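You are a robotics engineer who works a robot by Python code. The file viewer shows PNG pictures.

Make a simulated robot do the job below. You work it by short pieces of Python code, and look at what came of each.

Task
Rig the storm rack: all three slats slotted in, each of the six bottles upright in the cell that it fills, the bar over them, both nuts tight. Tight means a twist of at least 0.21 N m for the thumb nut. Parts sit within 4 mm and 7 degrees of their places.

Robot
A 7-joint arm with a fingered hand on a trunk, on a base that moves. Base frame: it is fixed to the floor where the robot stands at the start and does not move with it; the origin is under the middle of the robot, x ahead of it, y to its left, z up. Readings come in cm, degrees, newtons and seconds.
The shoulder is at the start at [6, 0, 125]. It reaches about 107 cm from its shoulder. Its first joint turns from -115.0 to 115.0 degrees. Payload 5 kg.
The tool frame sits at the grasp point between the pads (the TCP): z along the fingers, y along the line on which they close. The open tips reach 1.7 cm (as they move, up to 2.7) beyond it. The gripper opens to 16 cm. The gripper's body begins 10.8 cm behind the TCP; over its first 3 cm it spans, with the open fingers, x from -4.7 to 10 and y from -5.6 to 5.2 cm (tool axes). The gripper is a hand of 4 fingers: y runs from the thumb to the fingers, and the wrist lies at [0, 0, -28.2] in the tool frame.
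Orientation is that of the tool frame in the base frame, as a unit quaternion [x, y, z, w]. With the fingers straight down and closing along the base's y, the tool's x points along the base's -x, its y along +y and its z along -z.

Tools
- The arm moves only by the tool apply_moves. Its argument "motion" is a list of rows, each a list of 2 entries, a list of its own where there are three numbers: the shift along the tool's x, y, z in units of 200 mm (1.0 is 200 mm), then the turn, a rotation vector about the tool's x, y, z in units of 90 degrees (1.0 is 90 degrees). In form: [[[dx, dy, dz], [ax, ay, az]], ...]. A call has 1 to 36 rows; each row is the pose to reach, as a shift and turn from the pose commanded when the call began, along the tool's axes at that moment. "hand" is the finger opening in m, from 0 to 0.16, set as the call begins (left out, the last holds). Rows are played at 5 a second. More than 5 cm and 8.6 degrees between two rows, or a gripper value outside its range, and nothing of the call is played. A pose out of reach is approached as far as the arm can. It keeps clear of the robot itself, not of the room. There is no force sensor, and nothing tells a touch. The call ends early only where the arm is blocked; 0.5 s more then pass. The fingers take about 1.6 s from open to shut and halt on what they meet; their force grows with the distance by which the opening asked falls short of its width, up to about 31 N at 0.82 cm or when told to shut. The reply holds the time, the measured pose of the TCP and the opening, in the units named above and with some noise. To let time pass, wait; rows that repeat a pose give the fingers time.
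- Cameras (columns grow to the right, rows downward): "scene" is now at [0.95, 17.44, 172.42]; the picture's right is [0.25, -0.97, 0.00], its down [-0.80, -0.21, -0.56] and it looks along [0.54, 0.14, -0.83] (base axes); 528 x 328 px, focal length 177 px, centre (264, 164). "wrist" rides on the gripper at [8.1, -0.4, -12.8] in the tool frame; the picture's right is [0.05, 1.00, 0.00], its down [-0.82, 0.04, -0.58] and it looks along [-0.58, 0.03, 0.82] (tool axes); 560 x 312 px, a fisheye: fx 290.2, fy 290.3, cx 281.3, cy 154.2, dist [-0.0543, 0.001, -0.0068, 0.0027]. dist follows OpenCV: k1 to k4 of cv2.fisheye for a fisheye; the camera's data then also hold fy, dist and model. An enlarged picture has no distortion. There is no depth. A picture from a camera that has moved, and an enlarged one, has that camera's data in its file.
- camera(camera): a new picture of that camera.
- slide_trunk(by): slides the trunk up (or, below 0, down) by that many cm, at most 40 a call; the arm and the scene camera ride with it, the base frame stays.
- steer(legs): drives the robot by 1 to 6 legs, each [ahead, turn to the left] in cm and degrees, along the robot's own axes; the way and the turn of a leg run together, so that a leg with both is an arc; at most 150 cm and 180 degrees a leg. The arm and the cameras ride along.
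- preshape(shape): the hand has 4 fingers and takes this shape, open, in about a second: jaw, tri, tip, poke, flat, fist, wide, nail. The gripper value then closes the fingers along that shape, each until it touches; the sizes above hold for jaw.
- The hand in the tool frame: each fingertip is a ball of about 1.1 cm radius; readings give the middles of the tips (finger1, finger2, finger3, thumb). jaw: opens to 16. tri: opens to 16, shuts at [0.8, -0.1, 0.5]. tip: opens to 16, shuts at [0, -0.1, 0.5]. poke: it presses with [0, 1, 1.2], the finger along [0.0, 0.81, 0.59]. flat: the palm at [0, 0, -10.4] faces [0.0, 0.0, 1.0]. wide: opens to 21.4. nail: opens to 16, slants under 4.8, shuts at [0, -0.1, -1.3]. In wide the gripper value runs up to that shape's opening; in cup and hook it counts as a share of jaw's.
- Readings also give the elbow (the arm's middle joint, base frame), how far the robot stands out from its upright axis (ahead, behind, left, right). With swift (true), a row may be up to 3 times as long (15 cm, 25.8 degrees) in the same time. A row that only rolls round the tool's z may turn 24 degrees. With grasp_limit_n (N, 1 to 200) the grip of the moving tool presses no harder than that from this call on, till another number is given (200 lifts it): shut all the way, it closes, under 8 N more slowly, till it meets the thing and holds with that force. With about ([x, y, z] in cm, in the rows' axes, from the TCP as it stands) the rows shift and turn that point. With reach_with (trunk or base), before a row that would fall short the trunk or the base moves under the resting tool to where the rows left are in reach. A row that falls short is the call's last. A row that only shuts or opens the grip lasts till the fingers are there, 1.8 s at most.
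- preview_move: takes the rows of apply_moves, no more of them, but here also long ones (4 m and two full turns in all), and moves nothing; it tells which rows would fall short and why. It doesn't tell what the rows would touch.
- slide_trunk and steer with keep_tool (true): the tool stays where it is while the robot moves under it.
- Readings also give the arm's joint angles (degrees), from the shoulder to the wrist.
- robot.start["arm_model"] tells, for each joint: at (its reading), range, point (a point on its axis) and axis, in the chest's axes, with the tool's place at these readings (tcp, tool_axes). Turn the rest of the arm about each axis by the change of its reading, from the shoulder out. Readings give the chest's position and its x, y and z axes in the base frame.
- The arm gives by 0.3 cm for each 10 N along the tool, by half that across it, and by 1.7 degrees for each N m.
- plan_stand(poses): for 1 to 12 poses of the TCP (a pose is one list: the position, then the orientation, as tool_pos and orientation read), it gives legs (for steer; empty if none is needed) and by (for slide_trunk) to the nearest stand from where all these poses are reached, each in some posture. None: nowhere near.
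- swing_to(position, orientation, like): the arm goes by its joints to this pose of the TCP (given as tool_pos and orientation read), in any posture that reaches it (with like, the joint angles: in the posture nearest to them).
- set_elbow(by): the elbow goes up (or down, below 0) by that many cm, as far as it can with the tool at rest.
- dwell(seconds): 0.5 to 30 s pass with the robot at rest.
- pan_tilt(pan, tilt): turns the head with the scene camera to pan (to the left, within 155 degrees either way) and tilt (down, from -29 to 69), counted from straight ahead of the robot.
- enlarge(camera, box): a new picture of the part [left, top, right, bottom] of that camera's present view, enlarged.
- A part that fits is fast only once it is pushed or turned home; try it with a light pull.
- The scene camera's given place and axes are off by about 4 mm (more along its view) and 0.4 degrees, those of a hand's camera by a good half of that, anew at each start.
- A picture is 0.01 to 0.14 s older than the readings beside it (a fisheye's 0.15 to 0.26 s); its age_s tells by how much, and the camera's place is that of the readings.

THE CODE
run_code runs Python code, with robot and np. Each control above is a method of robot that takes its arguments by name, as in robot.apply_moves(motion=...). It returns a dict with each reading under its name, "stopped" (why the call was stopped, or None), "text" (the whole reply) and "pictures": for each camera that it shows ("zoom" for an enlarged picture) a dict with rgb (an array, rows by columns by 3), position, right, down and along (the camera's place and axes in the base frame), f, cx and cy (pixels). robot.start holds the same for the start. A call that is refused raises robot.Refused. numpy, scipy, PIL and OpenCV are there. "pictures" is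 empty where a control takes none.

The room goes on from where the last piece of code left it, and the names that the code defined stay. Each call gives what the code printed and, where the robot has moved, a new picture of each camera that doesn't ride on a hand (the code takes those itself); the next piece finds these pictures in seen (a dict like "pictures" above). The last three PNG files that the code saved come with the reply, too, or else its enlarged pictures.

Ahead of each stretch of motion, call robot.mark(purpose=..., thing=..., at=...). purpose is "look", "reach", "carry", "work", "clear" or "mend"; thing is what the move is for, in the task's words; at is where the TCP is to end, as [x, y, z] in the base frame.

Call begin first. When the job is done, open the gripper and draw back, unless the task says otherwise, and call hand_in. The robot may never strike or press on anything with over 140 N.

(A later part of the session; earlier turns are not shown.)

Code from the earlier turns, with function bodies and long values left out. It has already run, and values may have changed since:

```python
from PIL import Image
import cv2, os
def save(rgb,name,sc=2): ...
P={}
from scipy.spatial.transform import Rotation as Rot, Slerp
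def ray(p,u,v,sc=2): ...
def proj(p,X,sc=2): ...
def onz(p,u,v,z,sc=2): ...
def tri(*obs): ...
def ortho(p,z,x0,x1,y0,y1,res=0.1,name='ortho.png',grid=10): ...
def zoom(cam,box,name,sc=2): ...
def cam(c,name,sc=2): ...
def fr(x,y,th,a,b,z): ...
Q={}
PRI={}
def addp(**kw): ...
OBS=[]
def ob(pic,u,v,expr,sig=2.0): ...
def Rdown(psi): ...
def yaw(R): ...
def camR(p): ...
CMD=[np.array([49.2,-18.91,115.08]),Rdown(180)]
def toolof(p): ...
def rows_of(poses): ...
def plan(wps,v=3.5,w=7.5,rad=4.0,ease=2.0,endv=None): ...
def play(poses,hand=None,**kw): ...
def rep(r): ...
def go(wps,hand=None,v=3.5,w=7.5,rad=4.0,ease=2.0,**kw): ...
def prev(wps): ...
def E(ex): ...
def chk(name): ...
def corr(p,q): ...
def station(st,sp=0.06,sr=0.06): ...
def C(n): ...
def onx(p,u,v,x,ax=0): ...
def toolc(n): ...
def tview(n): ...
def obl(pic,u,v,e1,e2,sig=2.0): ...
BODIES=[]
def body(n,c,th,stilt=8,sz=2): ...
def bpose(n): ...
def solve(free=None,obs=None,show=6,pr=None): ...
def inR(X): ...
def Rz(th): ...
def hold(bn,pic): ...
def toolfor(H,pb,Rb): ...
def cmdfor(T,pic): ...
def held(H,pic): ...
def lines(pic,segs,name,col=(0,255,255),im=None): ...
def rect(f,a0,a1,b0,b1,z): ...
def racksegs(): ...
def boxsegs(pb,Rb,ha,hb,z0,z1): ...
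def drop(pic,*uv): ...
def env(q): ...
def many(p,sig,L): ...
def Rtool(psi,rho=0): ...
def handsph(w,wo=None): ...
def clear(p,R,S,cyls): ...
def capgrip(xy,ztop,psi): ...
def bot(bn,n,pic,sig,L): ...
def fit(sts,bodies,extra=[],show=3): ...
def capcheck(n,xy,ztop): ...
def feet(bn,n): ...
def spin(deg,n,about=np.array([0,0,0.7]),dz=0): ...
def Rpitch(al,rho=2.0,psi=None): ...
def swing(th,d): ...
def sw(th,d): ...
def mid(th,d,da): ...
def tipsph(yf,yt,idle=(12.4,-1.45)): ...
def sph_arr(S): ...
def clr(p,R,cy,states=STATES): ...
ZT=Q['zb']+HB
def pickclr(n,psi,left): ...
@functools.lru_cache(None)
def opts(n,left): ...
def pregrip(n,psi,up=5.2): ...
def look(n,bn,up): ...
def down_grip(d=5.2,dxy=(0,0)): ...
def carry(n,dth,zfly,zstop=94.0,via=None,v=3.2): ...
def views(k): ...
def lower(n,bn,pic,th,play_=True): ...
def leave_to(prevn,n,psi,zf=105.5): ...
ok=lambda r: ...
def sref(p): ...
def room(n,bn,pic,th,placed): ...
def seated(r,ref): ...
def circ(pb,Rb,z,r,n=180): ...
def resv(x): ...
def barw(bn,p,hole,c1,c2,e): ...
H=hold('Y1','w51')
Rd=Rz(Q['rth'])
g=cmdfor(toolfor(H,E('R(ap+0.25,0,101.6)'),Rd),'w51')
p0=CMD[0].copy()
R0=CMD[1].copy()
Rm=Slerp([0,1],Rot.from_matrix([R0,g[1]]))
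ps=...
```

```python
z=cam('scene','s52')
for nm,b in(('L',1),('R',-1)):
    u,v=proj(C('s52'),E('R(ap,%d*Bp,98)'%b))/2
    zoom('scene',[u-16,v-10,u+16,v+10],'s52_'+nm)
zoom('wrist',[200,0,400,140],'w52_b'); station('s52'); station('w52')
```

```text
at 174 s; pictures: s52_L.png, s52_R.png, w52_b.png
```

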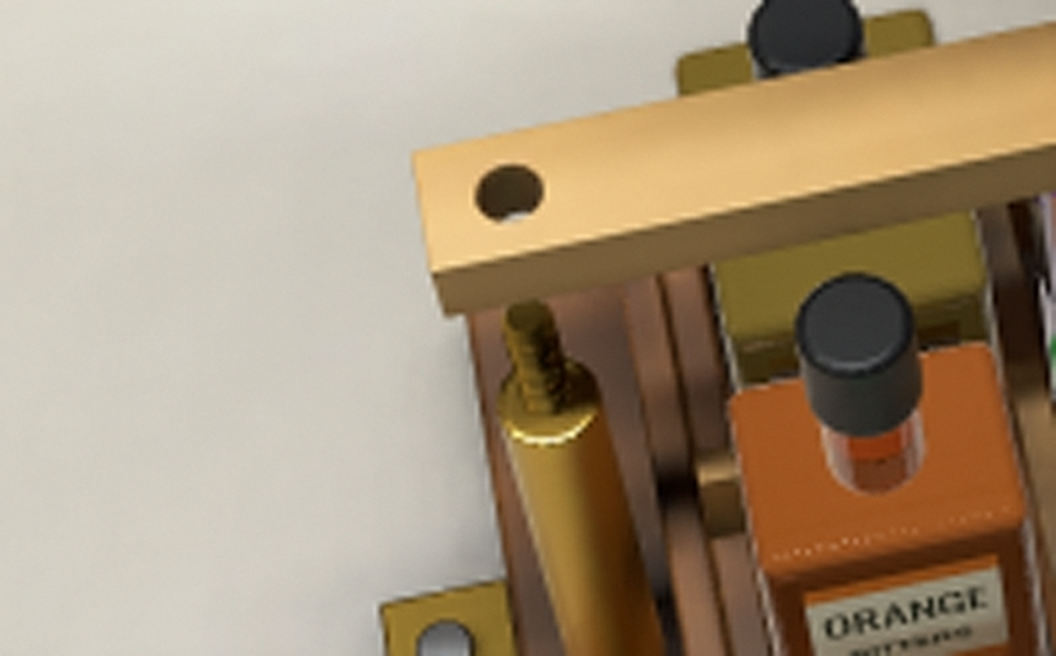

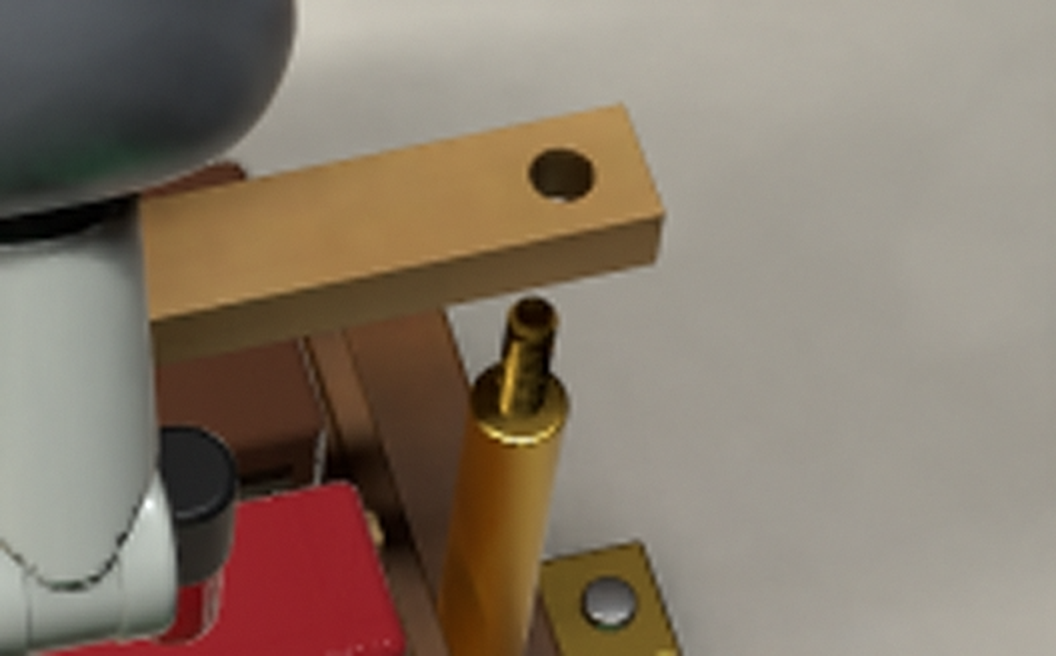

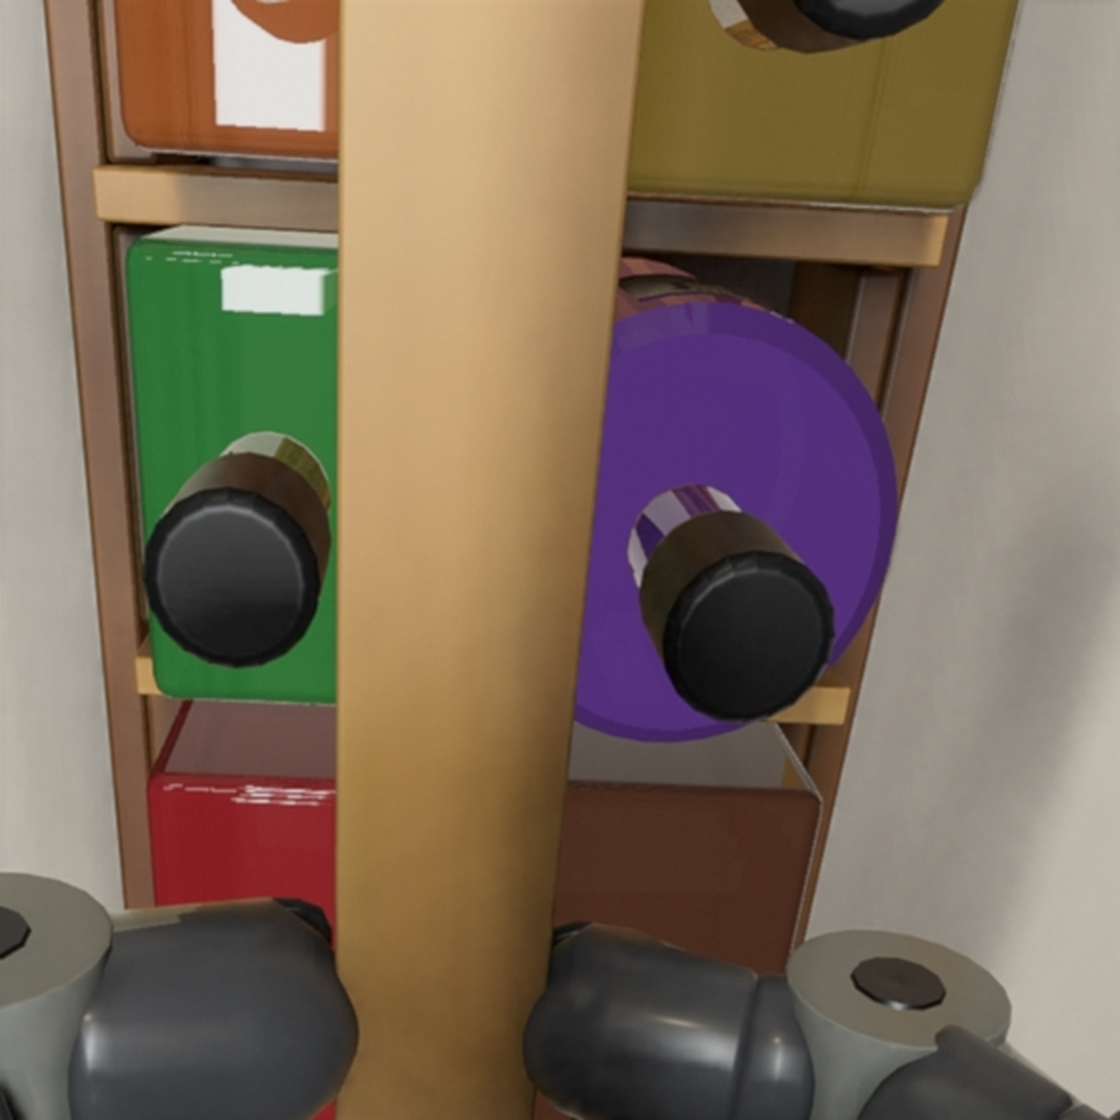

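```python
body('Y2',[44.2,30.9,101.6],27.9)
barw('Y2','w52_a',(535,833),(468,882),(597,883),[(473,3,-1),(684,3,1),(471,500,-1),(636,500,1)])
for u,v,s in[(342,3,-1),(643,3,1),(337,700,-1),(575,700,1)]: obl('w52_b',u,v,'Y2(%d*barW,-3,0)'%s,'Y2(%d*barW,3,0)'%s,1.5)
for p,L in(('w52_b',[(47,3,-1),(122,880,-1),(962,215,1),(832,780,1)]),('w52_a',[(265,3,-1),(281,175,-1),(938,3,1),(895,200,1)])):
    for u,v,s in L: obl(p,u,v,'R(%d*A0,-3,zw)'%s,'R(%d*A0,3,zw)'%s,1.5)
many('w52_b',2.5,[(98,221,'R(-SL,sb1-ts/2,92.7)'),(938,265,'R(SL,sb1-ts/2,92.7)'),(138,693,'R(-SL,sb2-ts/2,92.7)'),(843,724,'R(SL,sb2-ts/2,92.7)')])
many('s52_L',3,[(510,193,'Y2(0,barH,0)'),(411,154,'Y2(barW,barL,0)'),(431,273,'Y2(-barW,barL,0)'),(445,317,'Y2(-barW,barL,zt-zbar)'),(528,320,'R(ap,Bp,zp)'),(548,400,'R(ap,Bp,zs)'),(446,646,'R(0,Bs,zsc)')])
many('s52_R',3,[(561,175,'Y2(0,-barH,0)'),(622,101,'Y2(barW,-barL,0)'),(665,210,'Y2(-barW,-barL,0)'),(655,262,'Y2(-barW,-barL,zt-zbar)'),(533,317,'R(ap,-Bp,zp)'),(519,403,'R(ap,-Bp,zs)'),(609,601,'R(0,-Bs,zsc)')])
fit(['w52','s52'],['Y2'],show=6)
H=hold('Y2','w52'); print(H[0],Rot.from_matrix(np.array([[0,1,0],[1,0,0],[0,0,-1]]).T@H[1]).as_rotvec(degrees=True)); print(inR(E('Y2(0,barH,0)')),inR(E('Y2(0,-barH,0)')))
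for p,uv,z in[('s52_L',(528,320),Q['zp']),('s52_R',(533,317),Q['zp']),('s52_L',(855,324),ZT),('w52_b',(234,578),ZT),('w52_b',(748,636),ZT),('w52_a',(382,410),ZT),('w52_a',(748,413),ZT)]: print(p,uv,inR(onz(C(p),*uv,z)))
```

```text
w52_dx=0.05±0.04, w52_ex=0.07±0.10, w52_dy=-0.00±0.04, w52_ey=-0.02±0.09, w52_dz=0.20±0.03, w52_ez=-0.06±0.07, s52_dx=0.03±0.04, s52_ex=0.00±0.03, s52_dy=0.02±0.04, s52_ey=-0.02±0.03, s52_dz=-0.02±0.04, s52_ez=0.02±0.04, Y2x=44.21±0.02, Y2y=30.66±0.03, Y2z=101.80±0.04, Y2th=27.92±0.08, Y2pi=0.90±0.90, Y2ro=-0.96±0.16
rms 1.1476935921623557
w52_b (832, 780) (R(1*A0,-3,zw),R(1*A0,3,zw)) [-6.6 -0. ]
w52_b (138, 693) R(-SL,sb2-ts/2,92.7) [-5.27 -0.81]
w52_b (843, 724) R(SL,sb2-ts/2,92.7) [-4.92 -1.32]
w52_b (643, 3) (Y2(1*barW,-3,0),Y2(1*barW,3,0)) [-2.43 -0.  ]
w52_b (938, 265) R(SL,sb1-ts/2,92.7) [-2.32  2.58]
s52_L (445, 317) Y2(-barW,barL,zt-zbar) [2.62 3.12]
[ 2.19 -0.18 -1.47] [-3.23  1.6   0.03]
[ -0.88  11.68 101.6 ] [ -0.85 -12.09 102.  ]
s52_L (528, 320) [-1.13 11.89 98.43]
s52_R (533, 317) [ -1.1  -11.92  98.43]
s52_L (855, 324) [-2.96  7.16 99.56]
w52_b (234, 578) [-3.06  1.5  99.56]
w52_b (748, 636) [ 2.16  1.16 99.56]
w52_a (382, 410) [-3.28 -5.8  99.56]
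w52_a (748, 413) [ 1.98 -5.65 99.56]
at 174 s; pictures: none, as the robot has not moved
```

```python
Rd=Rz(Q['rth'])@Rot.from_euler('x',0.3,degrees=True).as_matrix()
cs=[cmdfor(toolfor(H,E('R(%g,0,%g)'%(a,z)),Rd),'w52') for a,z in((-0.85,100.8),(-1.03,100.25))]
print(cs[0][0]-CMD[0],cs[1][0]-CMD[0])
r=play(plan(cs,v=[0.5,0.3],w=0.7,rad=[0.2],ease=1.5)+[cs[1]])
def barviews(k):
    cam('wrist','w%d'%k); zoom('wrist',[170,92,390,312],'w%d_a'%k); cam('scene','s%d'%k); zoom('wrist',[200,0,400,140],'w%d_b'%k)
    for nm,b in(('L',1),('R',-1)):
        u,v=proj(C('s52'),E('R(ap,%d*Bp,98)'%b))/2
        zoom('scene',[u-16,v-10,u+16,v+10],'s%d_%s'%(k,nm))
    station('w%d'%k,0.1,0.1); station('s%d'%k,0.05,0.04); chk('w%d'%k)
barviews(53)
```

```text
[-0.08  0.23 -1.05] [-0.24  0.14 -1.6 ]
t 175.1 stopped None tcp [44.94, 29.03, 98.51] cmd [44.99 29.04 98.61] yaw 118.0 rot err [ 0.26  0.07 -0.09] width 1.55
  tips [[2.94, 9.56, 0.39], [0.04, 1.62, -1.2], [-2.98, 9.54, 0.52], [0.07, -2.26, -1.44]] q [-34.6, 29.5, 0.3, 116.7, -3.5, 37.2, -7.8] chest [0.15, 0.11, 125.35]
tool from cam [44.84 29.25 98.57] minus cmd [-0.15  0.21 -0.04] rot [ 0.24  0.02 -0.17]
at 175 s; pictures: scene, w53_b.png, s53_L.png, s53_R.png
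```

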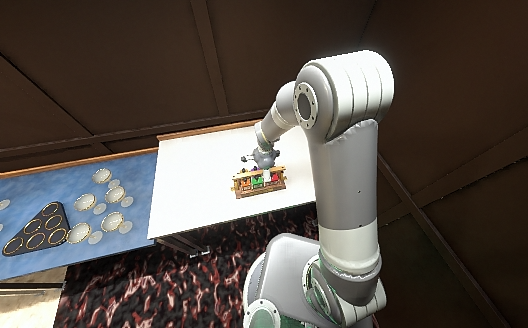

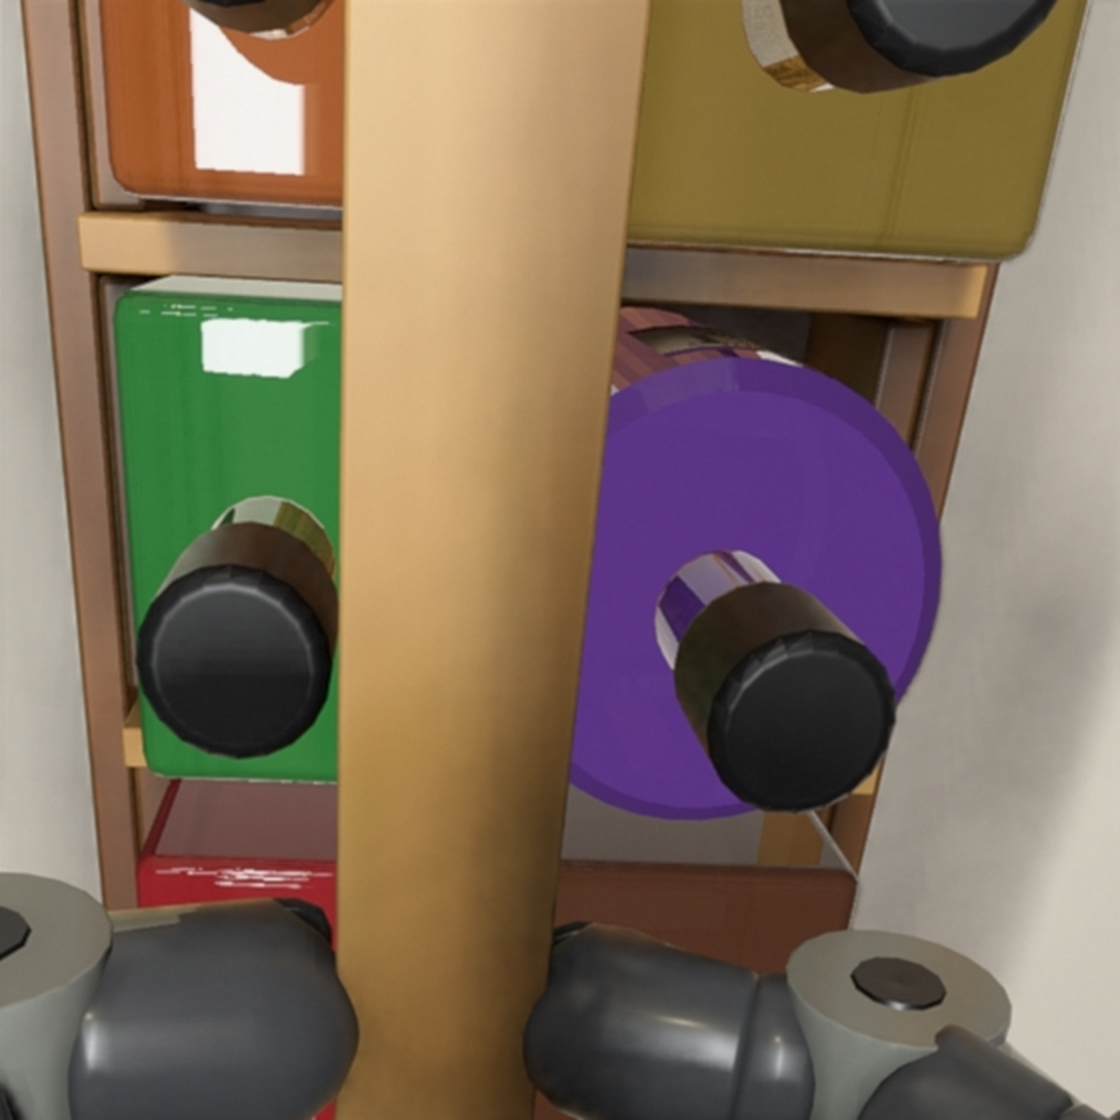

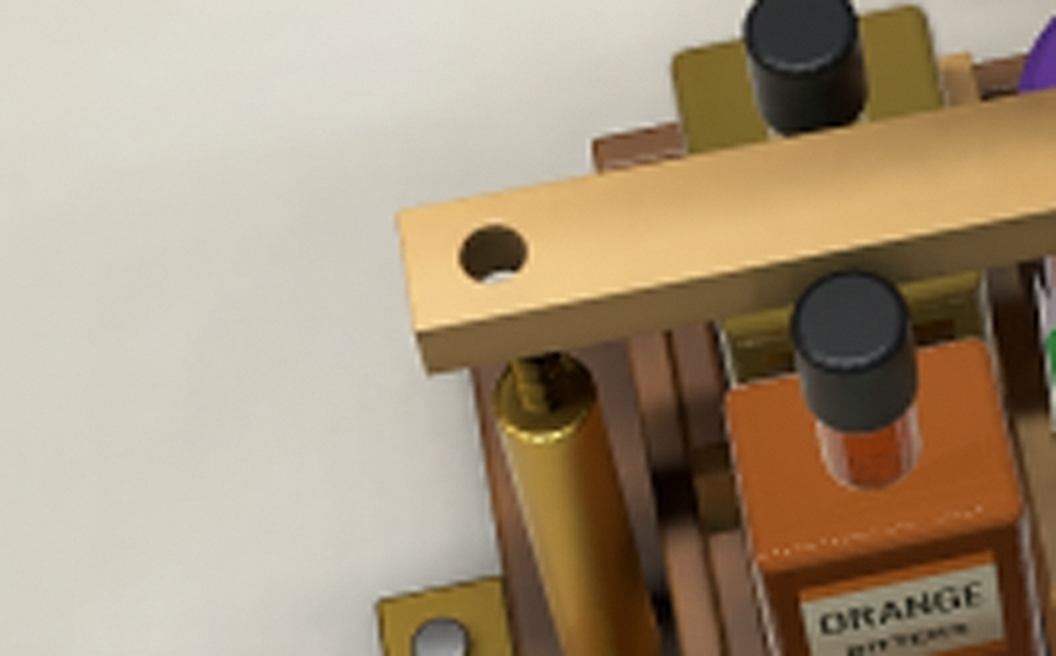

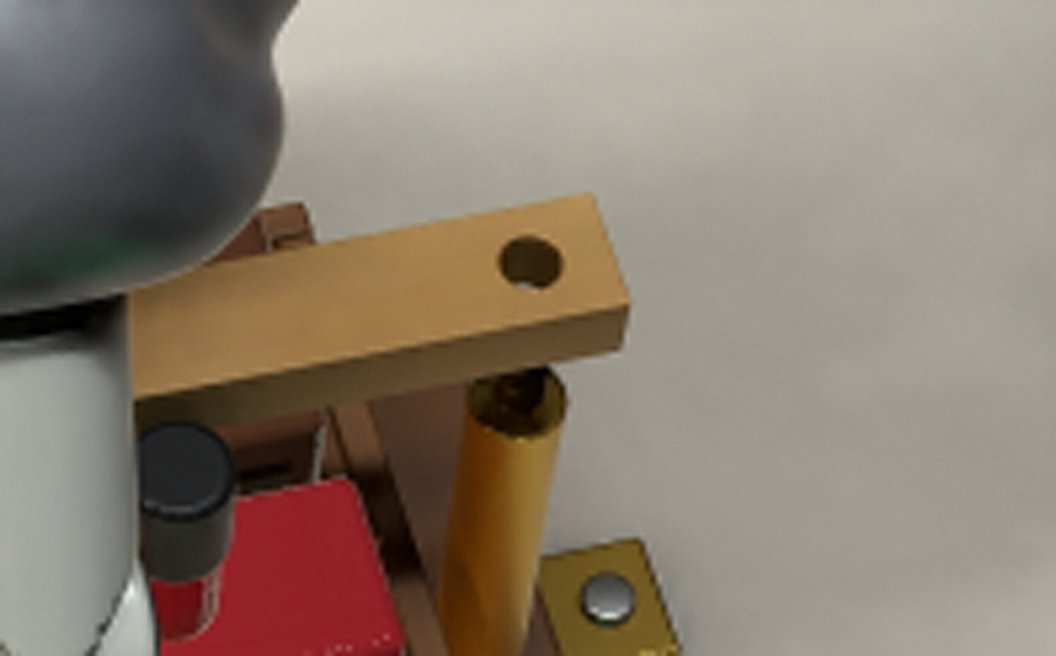

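View /workdir/runs/start0/w53_a.png

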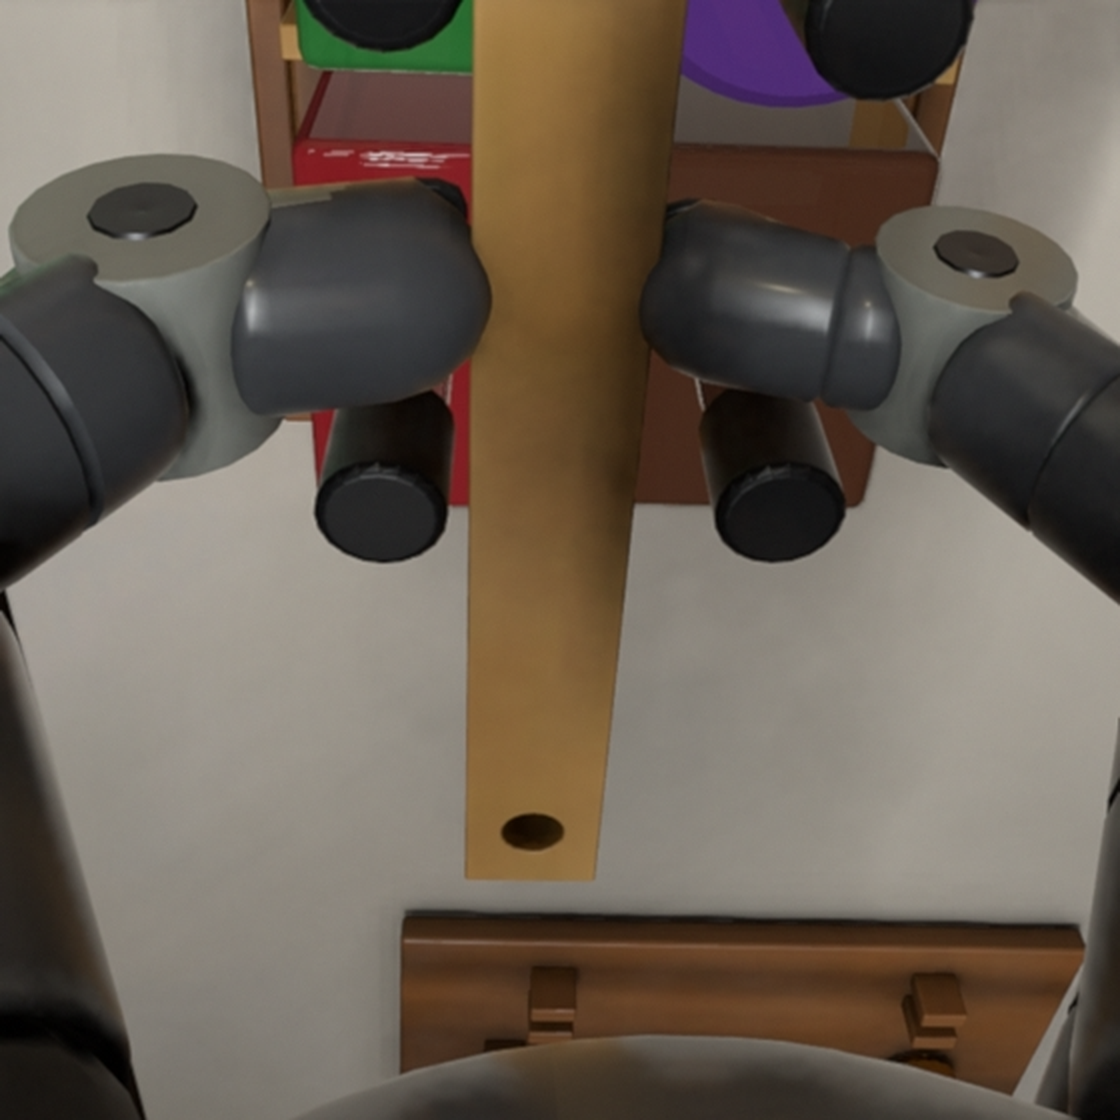

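```python
body('Y3',[44.0,30.8,100.2],27.9)
barw('Y3','w53_a',(532,832),(465,879),(595,880),[(475,3,-1),(686,3,1),(469,600,-1),(625,600,1)])
for u,v,s in[(346,3,-1),(649,3,1),(338,800,-1),(566,800,1)]: obl('w53_b',u,v,'Y3(%d*barW,-3,0)'%s,'Y3(%d*barW,3,0)'%s,1.5)
for p,L in(('w53_b',[(22,3,-1),(100,880,-1),(999,265,1),(862,860,1)]),('w53_a',[(246,3,-1),(262,180,-1),(963,65,1)])):
    for u,v,s in L: obl(p,u,v,'R(%d*A0,-3,zw)'%s,'R(%d*A0,3,zw)'%s,2)
many('w53_b',3,[(82,269,'R(-SL,sb1-ts/2,92.7)'),(976,317,'R(SL,sb1-ts/2,92.7)'),(126,765,'R(-SL,sb2-ts/2,92.7)')])
many('s53_L',3,[(493,254,'Y3(0,barH,0)'),(395,214,'Y3(barW,barL,0)'),(415,333,'Y3(-barW,barL,0)'),(429,376,'Y3(-barW,barL,zt-zbar)'),(544,397,'R(ap,Bp,zs)'),(441,643,'R(0,Bs,zsc)')])
many('s53_R',3,[(531,263,'Y3(0,-barH,0)'),(592,191,'Y3(barW,-barL,0)'),(631,299,'Y3(-barW,-barL,0)'),(620,349,'Y3(-barW,-barL,zt-zbar)'),(517,399,'R(ap,-Bp,zs)'),(608,599,'R(0,-Bs,zsc)')])
fit(['w53','s53'],['Y3'],show=6)
H=hold('Y3','w53'); print(H[0],Rot.from_matrix(np.array([[0,1,0],[1,0,0],[0,0,-1]]).T@H[1]).as_rotvec(degrees=True)); print(inR(E('Y3(0,barH,0)')),inR(E('Y3(0,-barH,0)')))
for p,uv,z in[('s53_L',(850,320),ZT),('w53_b',(233,667),ZT),('w53_a',(382,516),ZT)]: print(p,uv,inR(onz(C(p),*uv,z)))
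for p,e in(('s53_L','R(ap,Bp,%g)'),('s53_R','R(ap,-Bp,%g)')): print(p,[proj(C(p),E(e%z)) for z in(99.9,100.1,100.3)])
```

```text
w53_dx=0.21±0.04, w53_ex=0.03±0.09, w53_dy=-0.17±0.04, w53_ey=-0.05±0.10, w53_dz=-0.11±0.03, w53_ez=-0.12±0.09, s53_dx=0.05±0.05, s53_ex=-0.01±0.03, s53_dy=-0.00±0.04, s53_ey=-0.02±0.03, s53_dz=-0.04±0.05, s53_ez=0.02±0.04, Y3x=43.86±0.02, Y3y=30.89±0.03, Y3z=100.08±0.04, Y3th=27.71±0.10, Y3pi=0.43±0.90, Y3ro=0.31±0.18
rms 0.8970530301438723
w53_b (126, 765) R(-SL,sb2-ts/2,92.7) [-5.93  0.07]
s53_L (395, 214) Y3(barW,barL,0) [ 4.89 -1.22]
w53_b (100, 880) (R(-1*A0,-3,zw),R(-1*A0,3,zw)) [-2.98 -0.  ]
s53_R (531, 263) Y3(0,-barH,0) [-2.86 -3.02]
s53_R (592, 191) Y3(barW,-barL,0) [-3.42 -1.48]
w53_b (649, 3) (Y3(1*barW,-3,0),Y3(1*barW,3,0)) [-1.8 -0. ]
[ 2.25 -0.17 -1.49] [-3.14  1.87 -0.21]
[ -1.03  12.05 100.14] [ -1.09 -11.72 100.01]
s53_L (850, 320) [-2.95  7.16 99.56]
w53_b (233, 667) [-3.07  1.49 99.56]
w53_a (382, 516) [-3.27 -5.75 99.56]
s53_L [array([507.41, 264.07]), array([505.55, 257.23]), array([503.68, 250.37])]
s53_R [array([539.33, 260.25]), array([540.51, 253.07]), array([541.69, 245.86])]
at 175 s; pictures: none, as the robot has not moved
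```

```python
bdir=Rz(Q['rth'])[:,1]; adir=Rz(Q['rth'])[:,0]
p1=CMD[0]-0.15*bdir+[0,0,-0.08]
r=play([(p1,CMD[1]),(p1+[0,0,-0.08],CMD[1]),(p1+[0,0,-0.3],CMD[1]),(p1+[0,0,-0.6],CMD[1]),(p1+[0,0,-0.9],CMD[1]),(p1+[0,0,-1.05],CMD[1])])
barviews(54)
```

```text
t 176.8 stopped None tcp [44.96, 28.9, 97.39] cmd [45.06 28.91 97.48] yaw 118.0 rot err [ 0.16  0.13 -0.15] width 1.55
  tips [[2.94, 9.56, 0.39], [0.04, 1.62, -1.2], [-2.98, 9.54, 0.52], [0.07, -2.26, -1.44]] q [-34.2, 30.9, 0.4, 116.8, -2.9, 35.4, -7.7] chest [0.16, 0.1, 125.35]
tool from cam [45.01 29.05 97.29] minus cmd [-0.06  0.14 -0.19] rot [ 0.13  0.1  -0.16]
at 177 s; pictures: scene, w54_b.png, s54_L.png, s54_R.png
```

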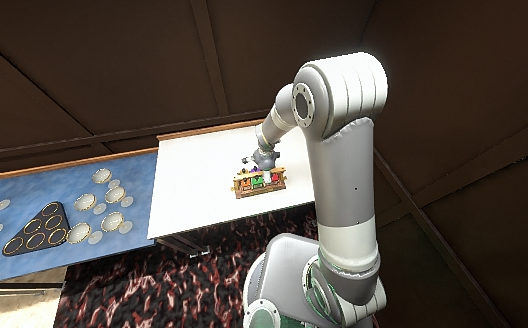

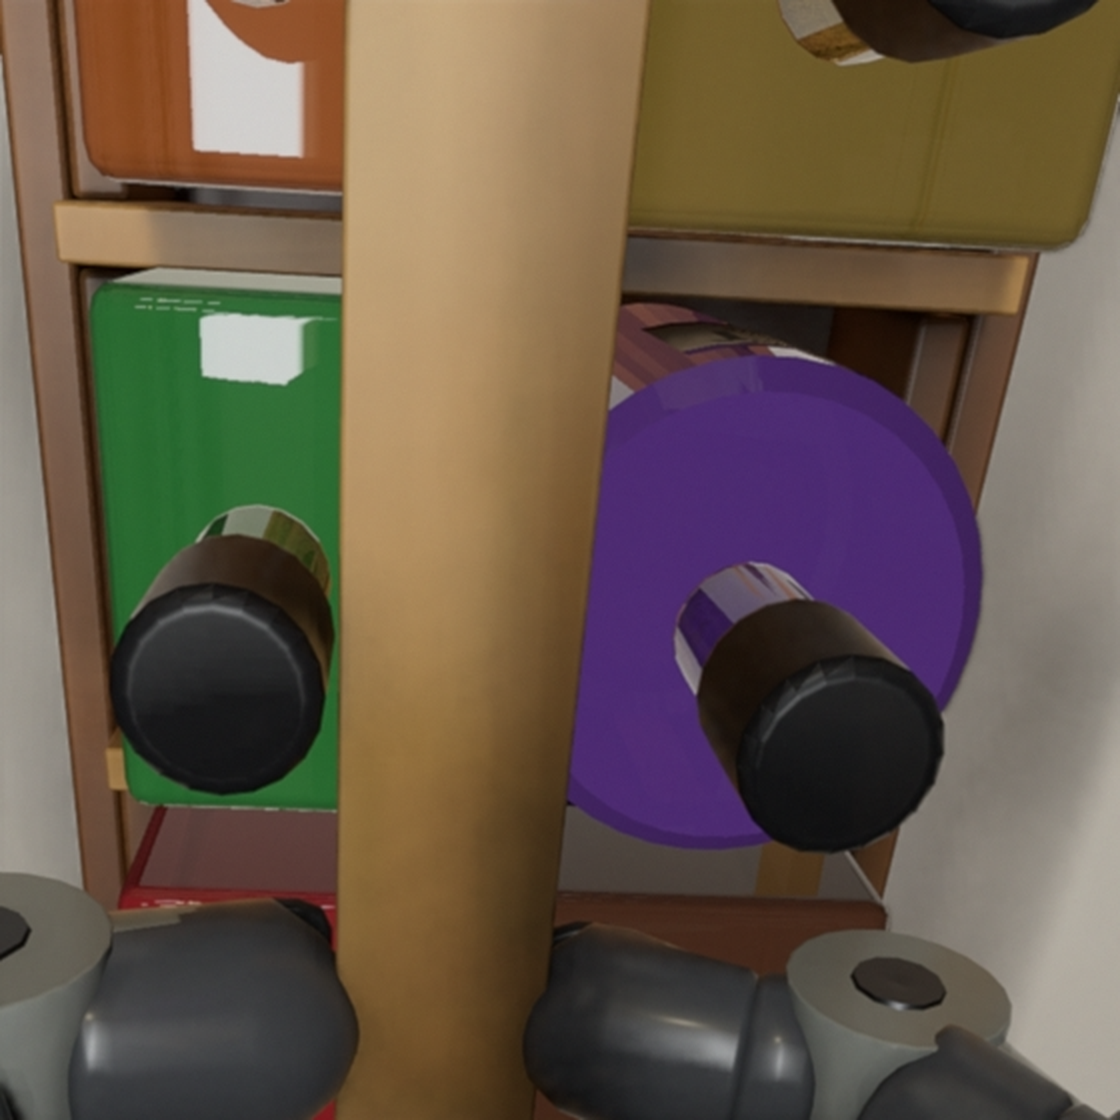

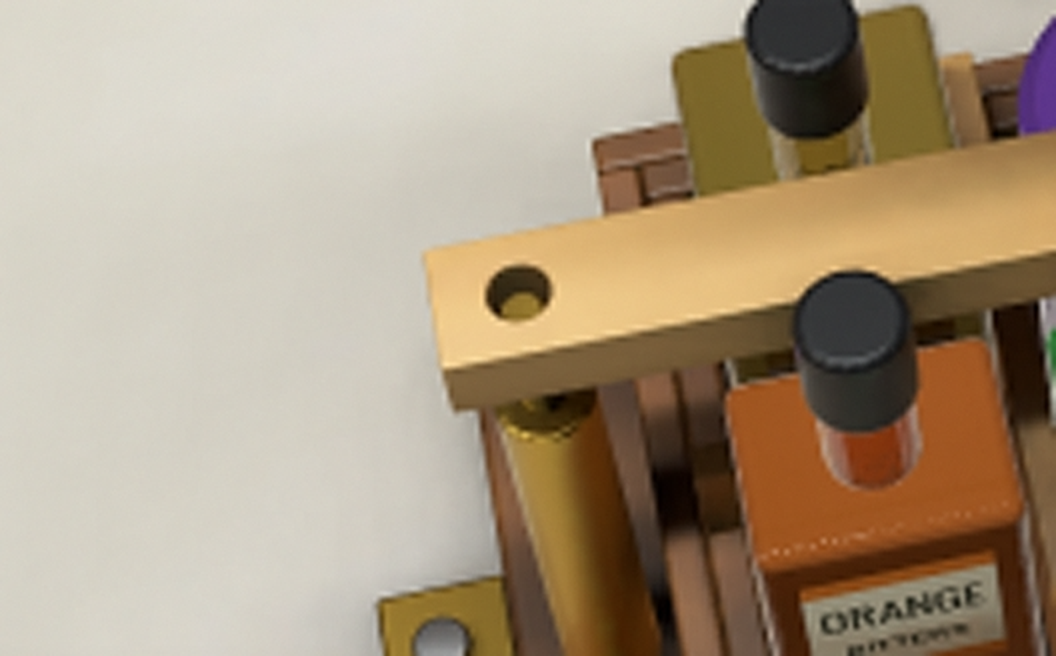

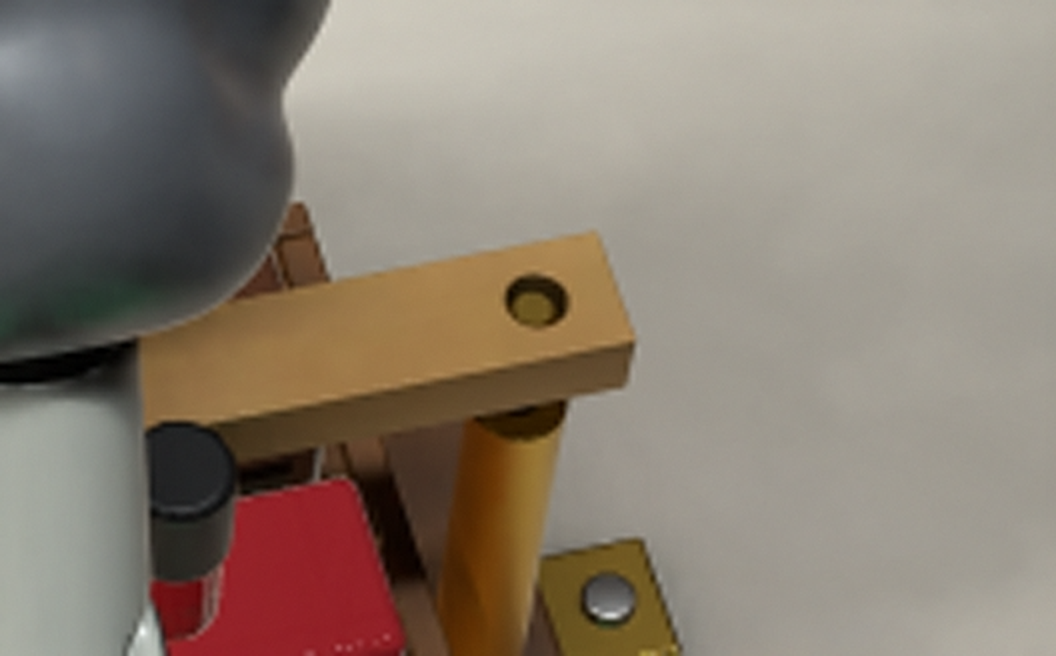

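```python
r=go([(CMD[0]+[0,0,-1.85]+0.02*adir,CMD[1])],v=0.5,ease=1.5)
barviews(55); zoom('scene',[222,135,298,202],'s55_rack'); station('s55')
```

```text
t 178.1 stopped None tcp [45.02, 28.88, 95.6] cmd [45.08 28.92 95.63] yaw 118.0 rot err [ 0.35  0.02 -0.09] width 1.61
  tips [[2.94, 9.56, 0.39], [0.0, 1.63, -1.25], [-2.98, 9.54, 0.52], [0.07, -2.26, -1.44]] q [-33.9, 33.0, 0.7, 116.7, -2.2, 33.2, -7.4] chest [0.12, 0.07, 125.37]
tool from cam [45.   28.92 95.68] minus cmd [-0.08 -0.    0.06] rot [ 0.21  0.08 -0.19]
at 178 s; pictures: scene, s55_L.png, s55_R.png, s55_rack.png
```

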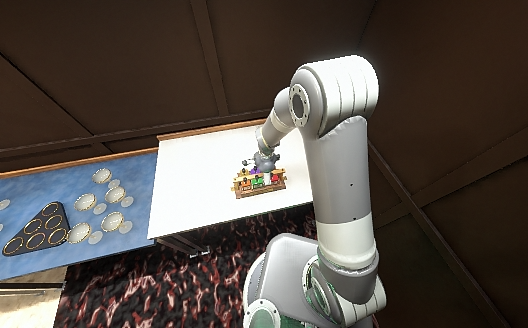

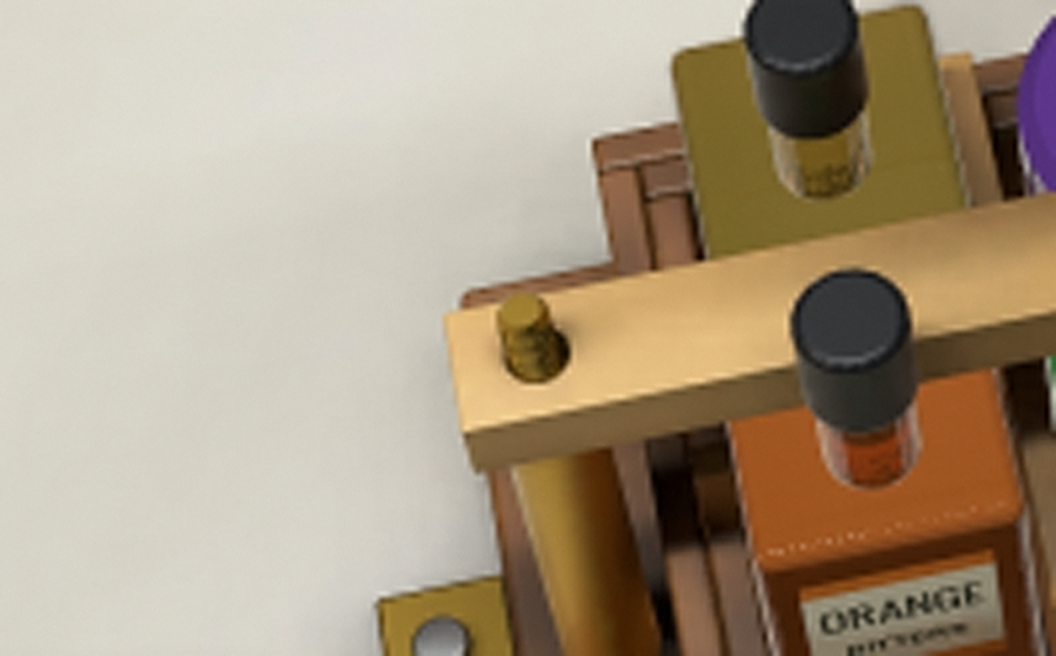

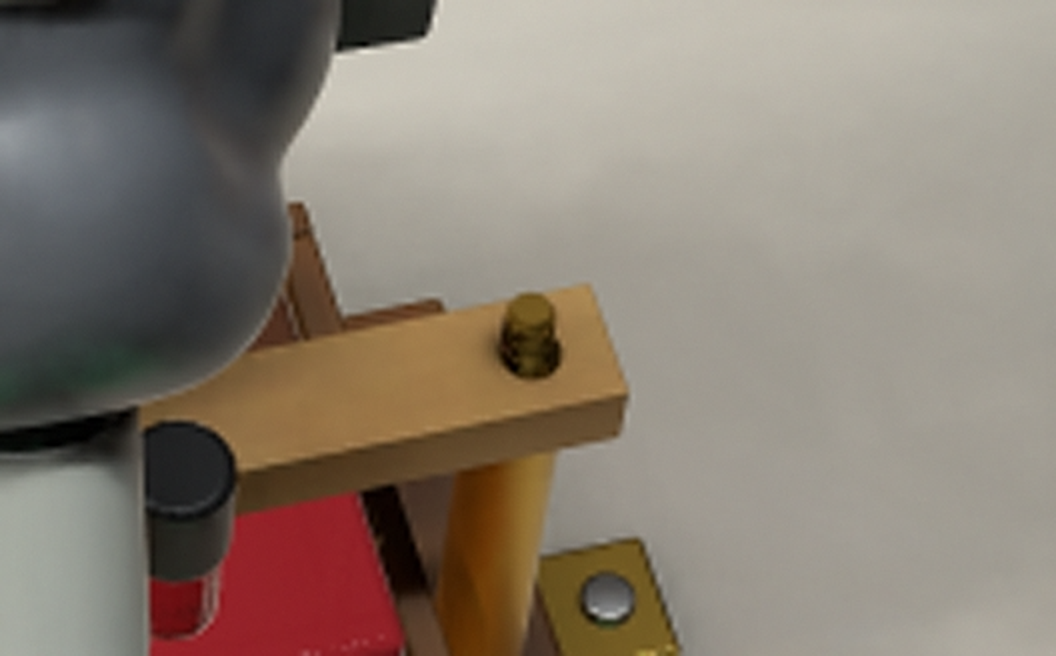

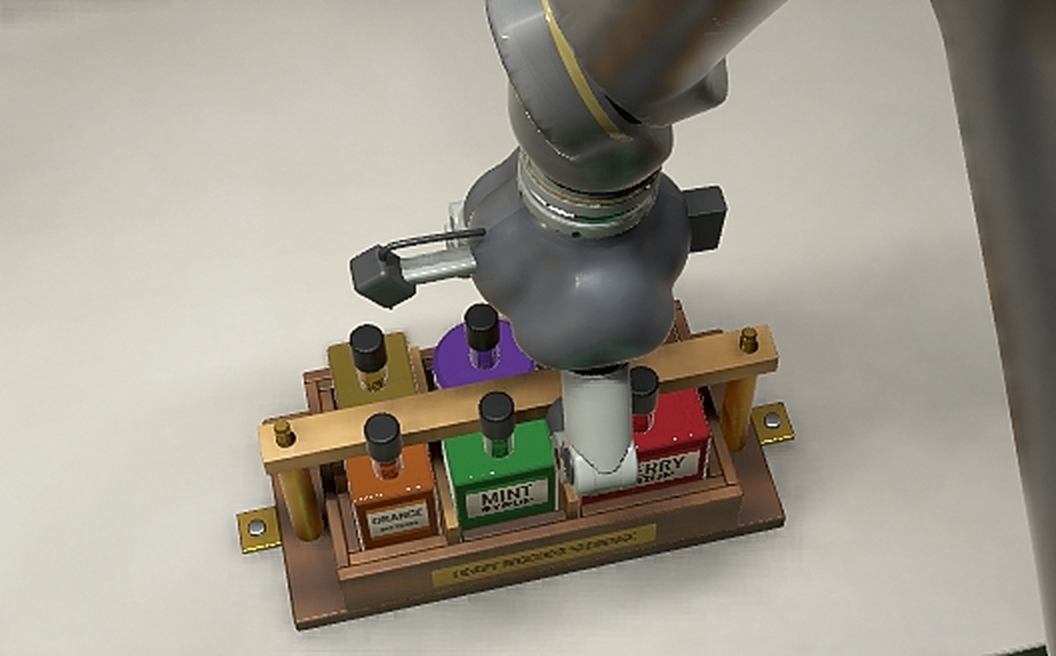

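```python
u,v=proj(C('w55_a'),E('R(ap,-Bp,97.8)')); print(u,v)
zoom('wrist',[255,255,295,295],'w55_t')
a=Image.open('w46_a.png').crop((0,380,200,600)).resize((800,880),Image.LANCZOS); a=Image.fromarray((255*(np.array(a)/255.)**0.55).astype(np.uint8)); a.save('t1.png')
```

```text
540.8458638784416 867.8973784338059
at 178 s; pictures: w55_t.png, t1.png
```

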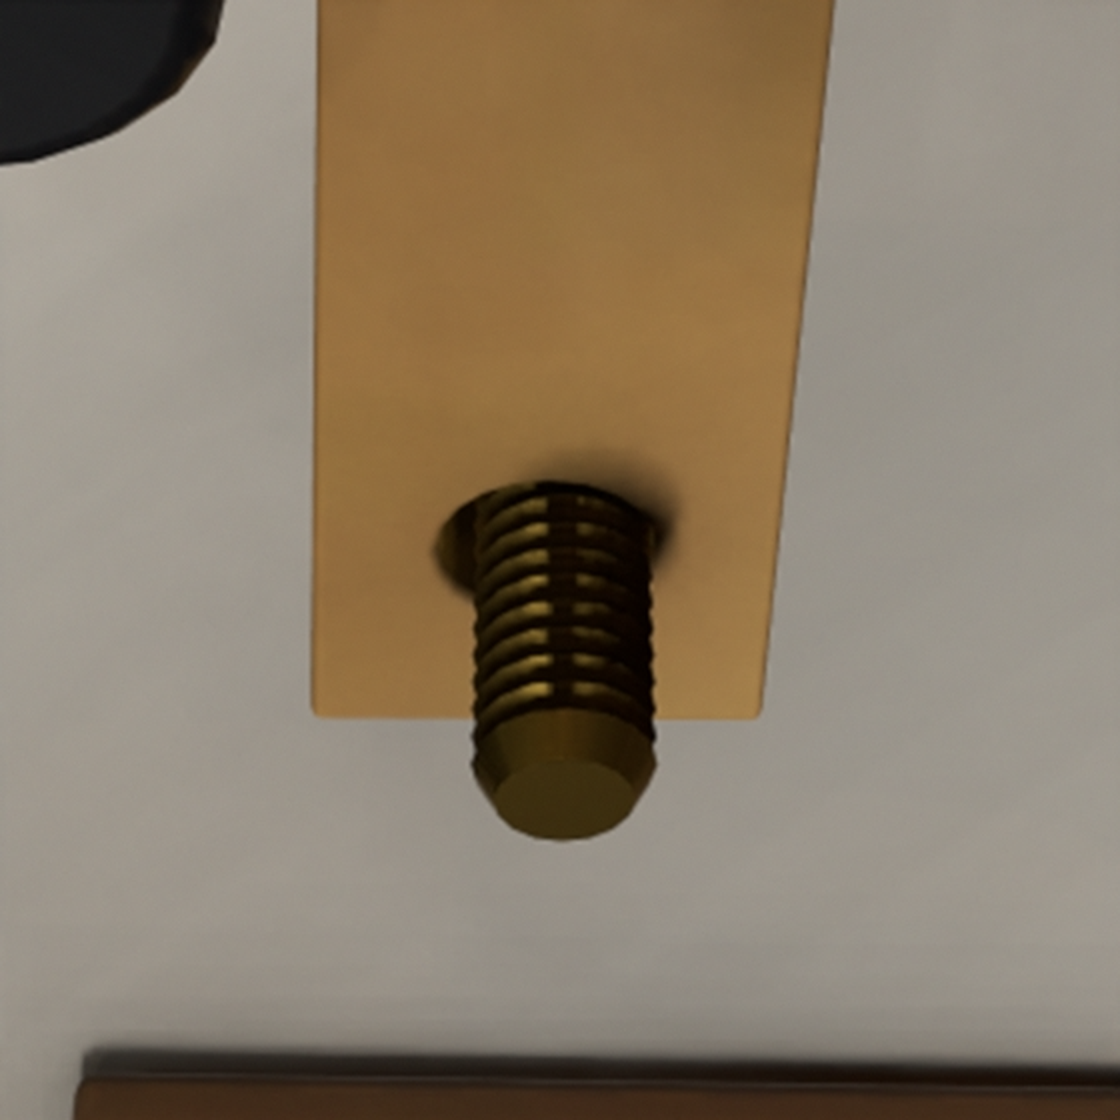

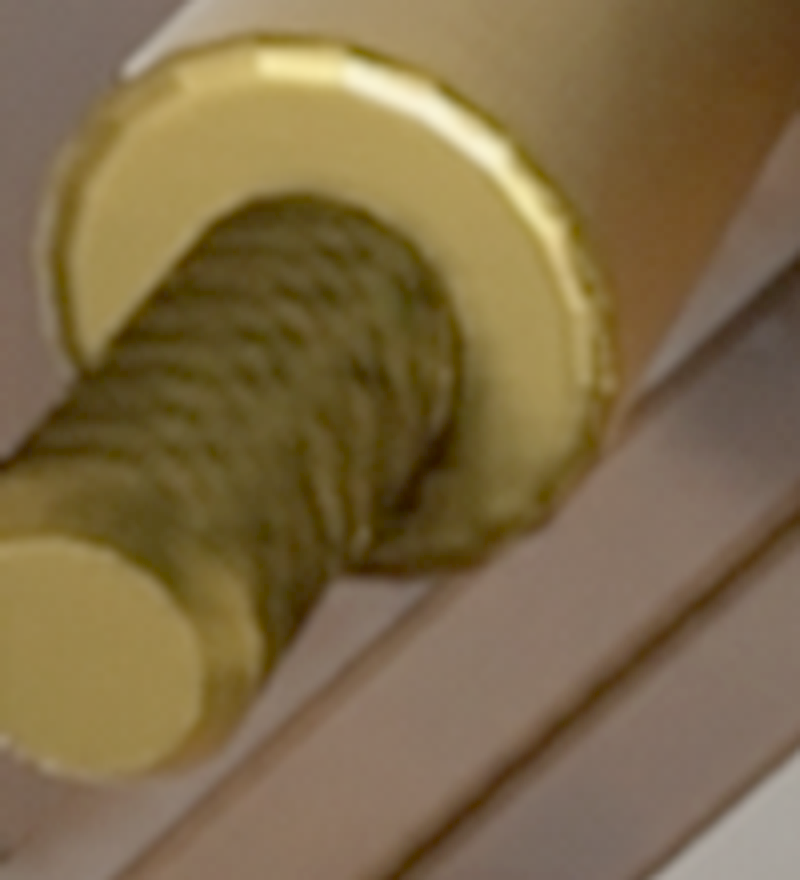

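View /workdir/runs/start0/w7_nuts.png

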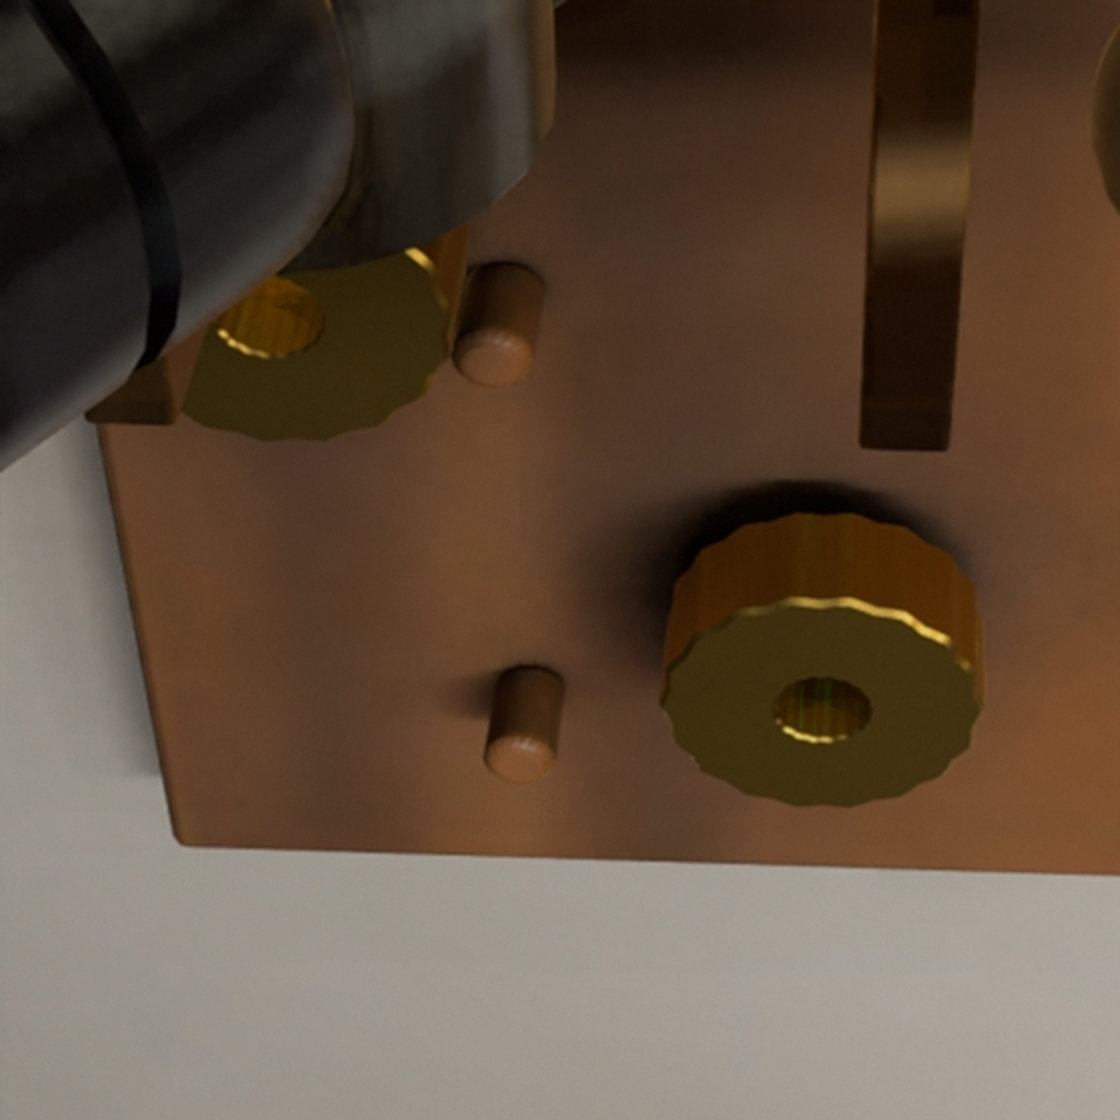

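```python
def inT(X): return np.r_[Rz(Q['tth'])[:2,:2].T@(X[:2]-[Q['tx'],Q['ty']]),X[2]]
print('n1',inT(np.array([Q['n1x'],Q['n1y'],0])),'n2',inT(np.array([Q['n2x'],Q['n2y'],0])))
for uv in[(522,757),(494,357),(822,707),(270,318)]: print('w7',uv,inT(onz(C('w7_nuts'),*uv,88.4 if uv[0]>400 and uv[0]<600 else Q['zn'])))
for uv in[(834,175),(882,264),(930,264),(855,380),(887,377),(957,362),(990,358)]: print('s42',uv,inT(onz(C('s42_c'),*uv,88.5)))
for uv in[(798,1028),(931,1052),(909,1030),(926,925),(915,955),(658,985),(553,915),(507,980)]: print('w52',uv,inT(onz(C('w52_a'),*uv,88.5)))
# top view of the tray from w44
c=C('w41'); g=np.mgrid[-13:13:0.03,-9:9:0.03]; X=np.array([E('T(0,0,88.4)')])+g[0].reshape(-1,1)*Rz(Q['tth'])[:,0]+g[1].reshape(-1,1)*Rz(Q['tth'])[:,1]
out=[]
for p in('s42_c','w52_a'):
    uv=(proj(C(p),X)/2-0.5).astype(np.float32).reshape(*g[0].shape,2); im=cv2.remap(P[p]['rgb'],uv[...,0],uv[...,1],cv2.INTER_CUBIC)[::-1,::-1]; out.append(im)
Image.fromarray(np.hstack(out)).save('t1.png')
```

```text
n1 [ 7.82 -0.53  0.  ] n2 [ 2.99 -5.24  0.  ]
w7 (522, 757) [ 9.16 -3.45 88.4 ]
w7 (494, 357) [ 3.75 -3.46 88.4 ]
w7 (822, 707) [ 7.86 -0.54 88.71]
w7 (270, 318) [ 3.08 -5.25 88.71]
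s42 (834, 175) [ 9.15 -3.22 88.5 ]
s42 (882, 264) [ 3.64 -3.2  88.5 ]
s42 (930, 264) [ 3.19 -5.37 88.5 ]
s42 (855, 380) [-2.3   0.73 88.5 ]
s42 (887, 377) [-2.44 -0.74 88.5 ]
s42 (957, 362) [-2.3  -4.16 88.5 ]
s42 (990, 358) [-2.39 -5.71 88.5 ]
w52 (798, 1028) [ 3.26 -0.81 88.5 ]
w52 (931, 1052) [ 9.06 -2.43 88.5 ]
w52 (909, 1030) [ 7.76 -0.74 88.5 ]
w52 (926, 925) [ 6.67  6.74 88.5 ]
w52 (915, 955) [ 6.73  4.72 88.5 ]
w52 (658, 985) [-2.72  2.11 88.5 ]
w52 (553, 915) [-7.07  6.65 88.5 ]
w52 (507, 980) [-8.53  2.17 88.5 ]
at 178 s; pictures: t1.png
```

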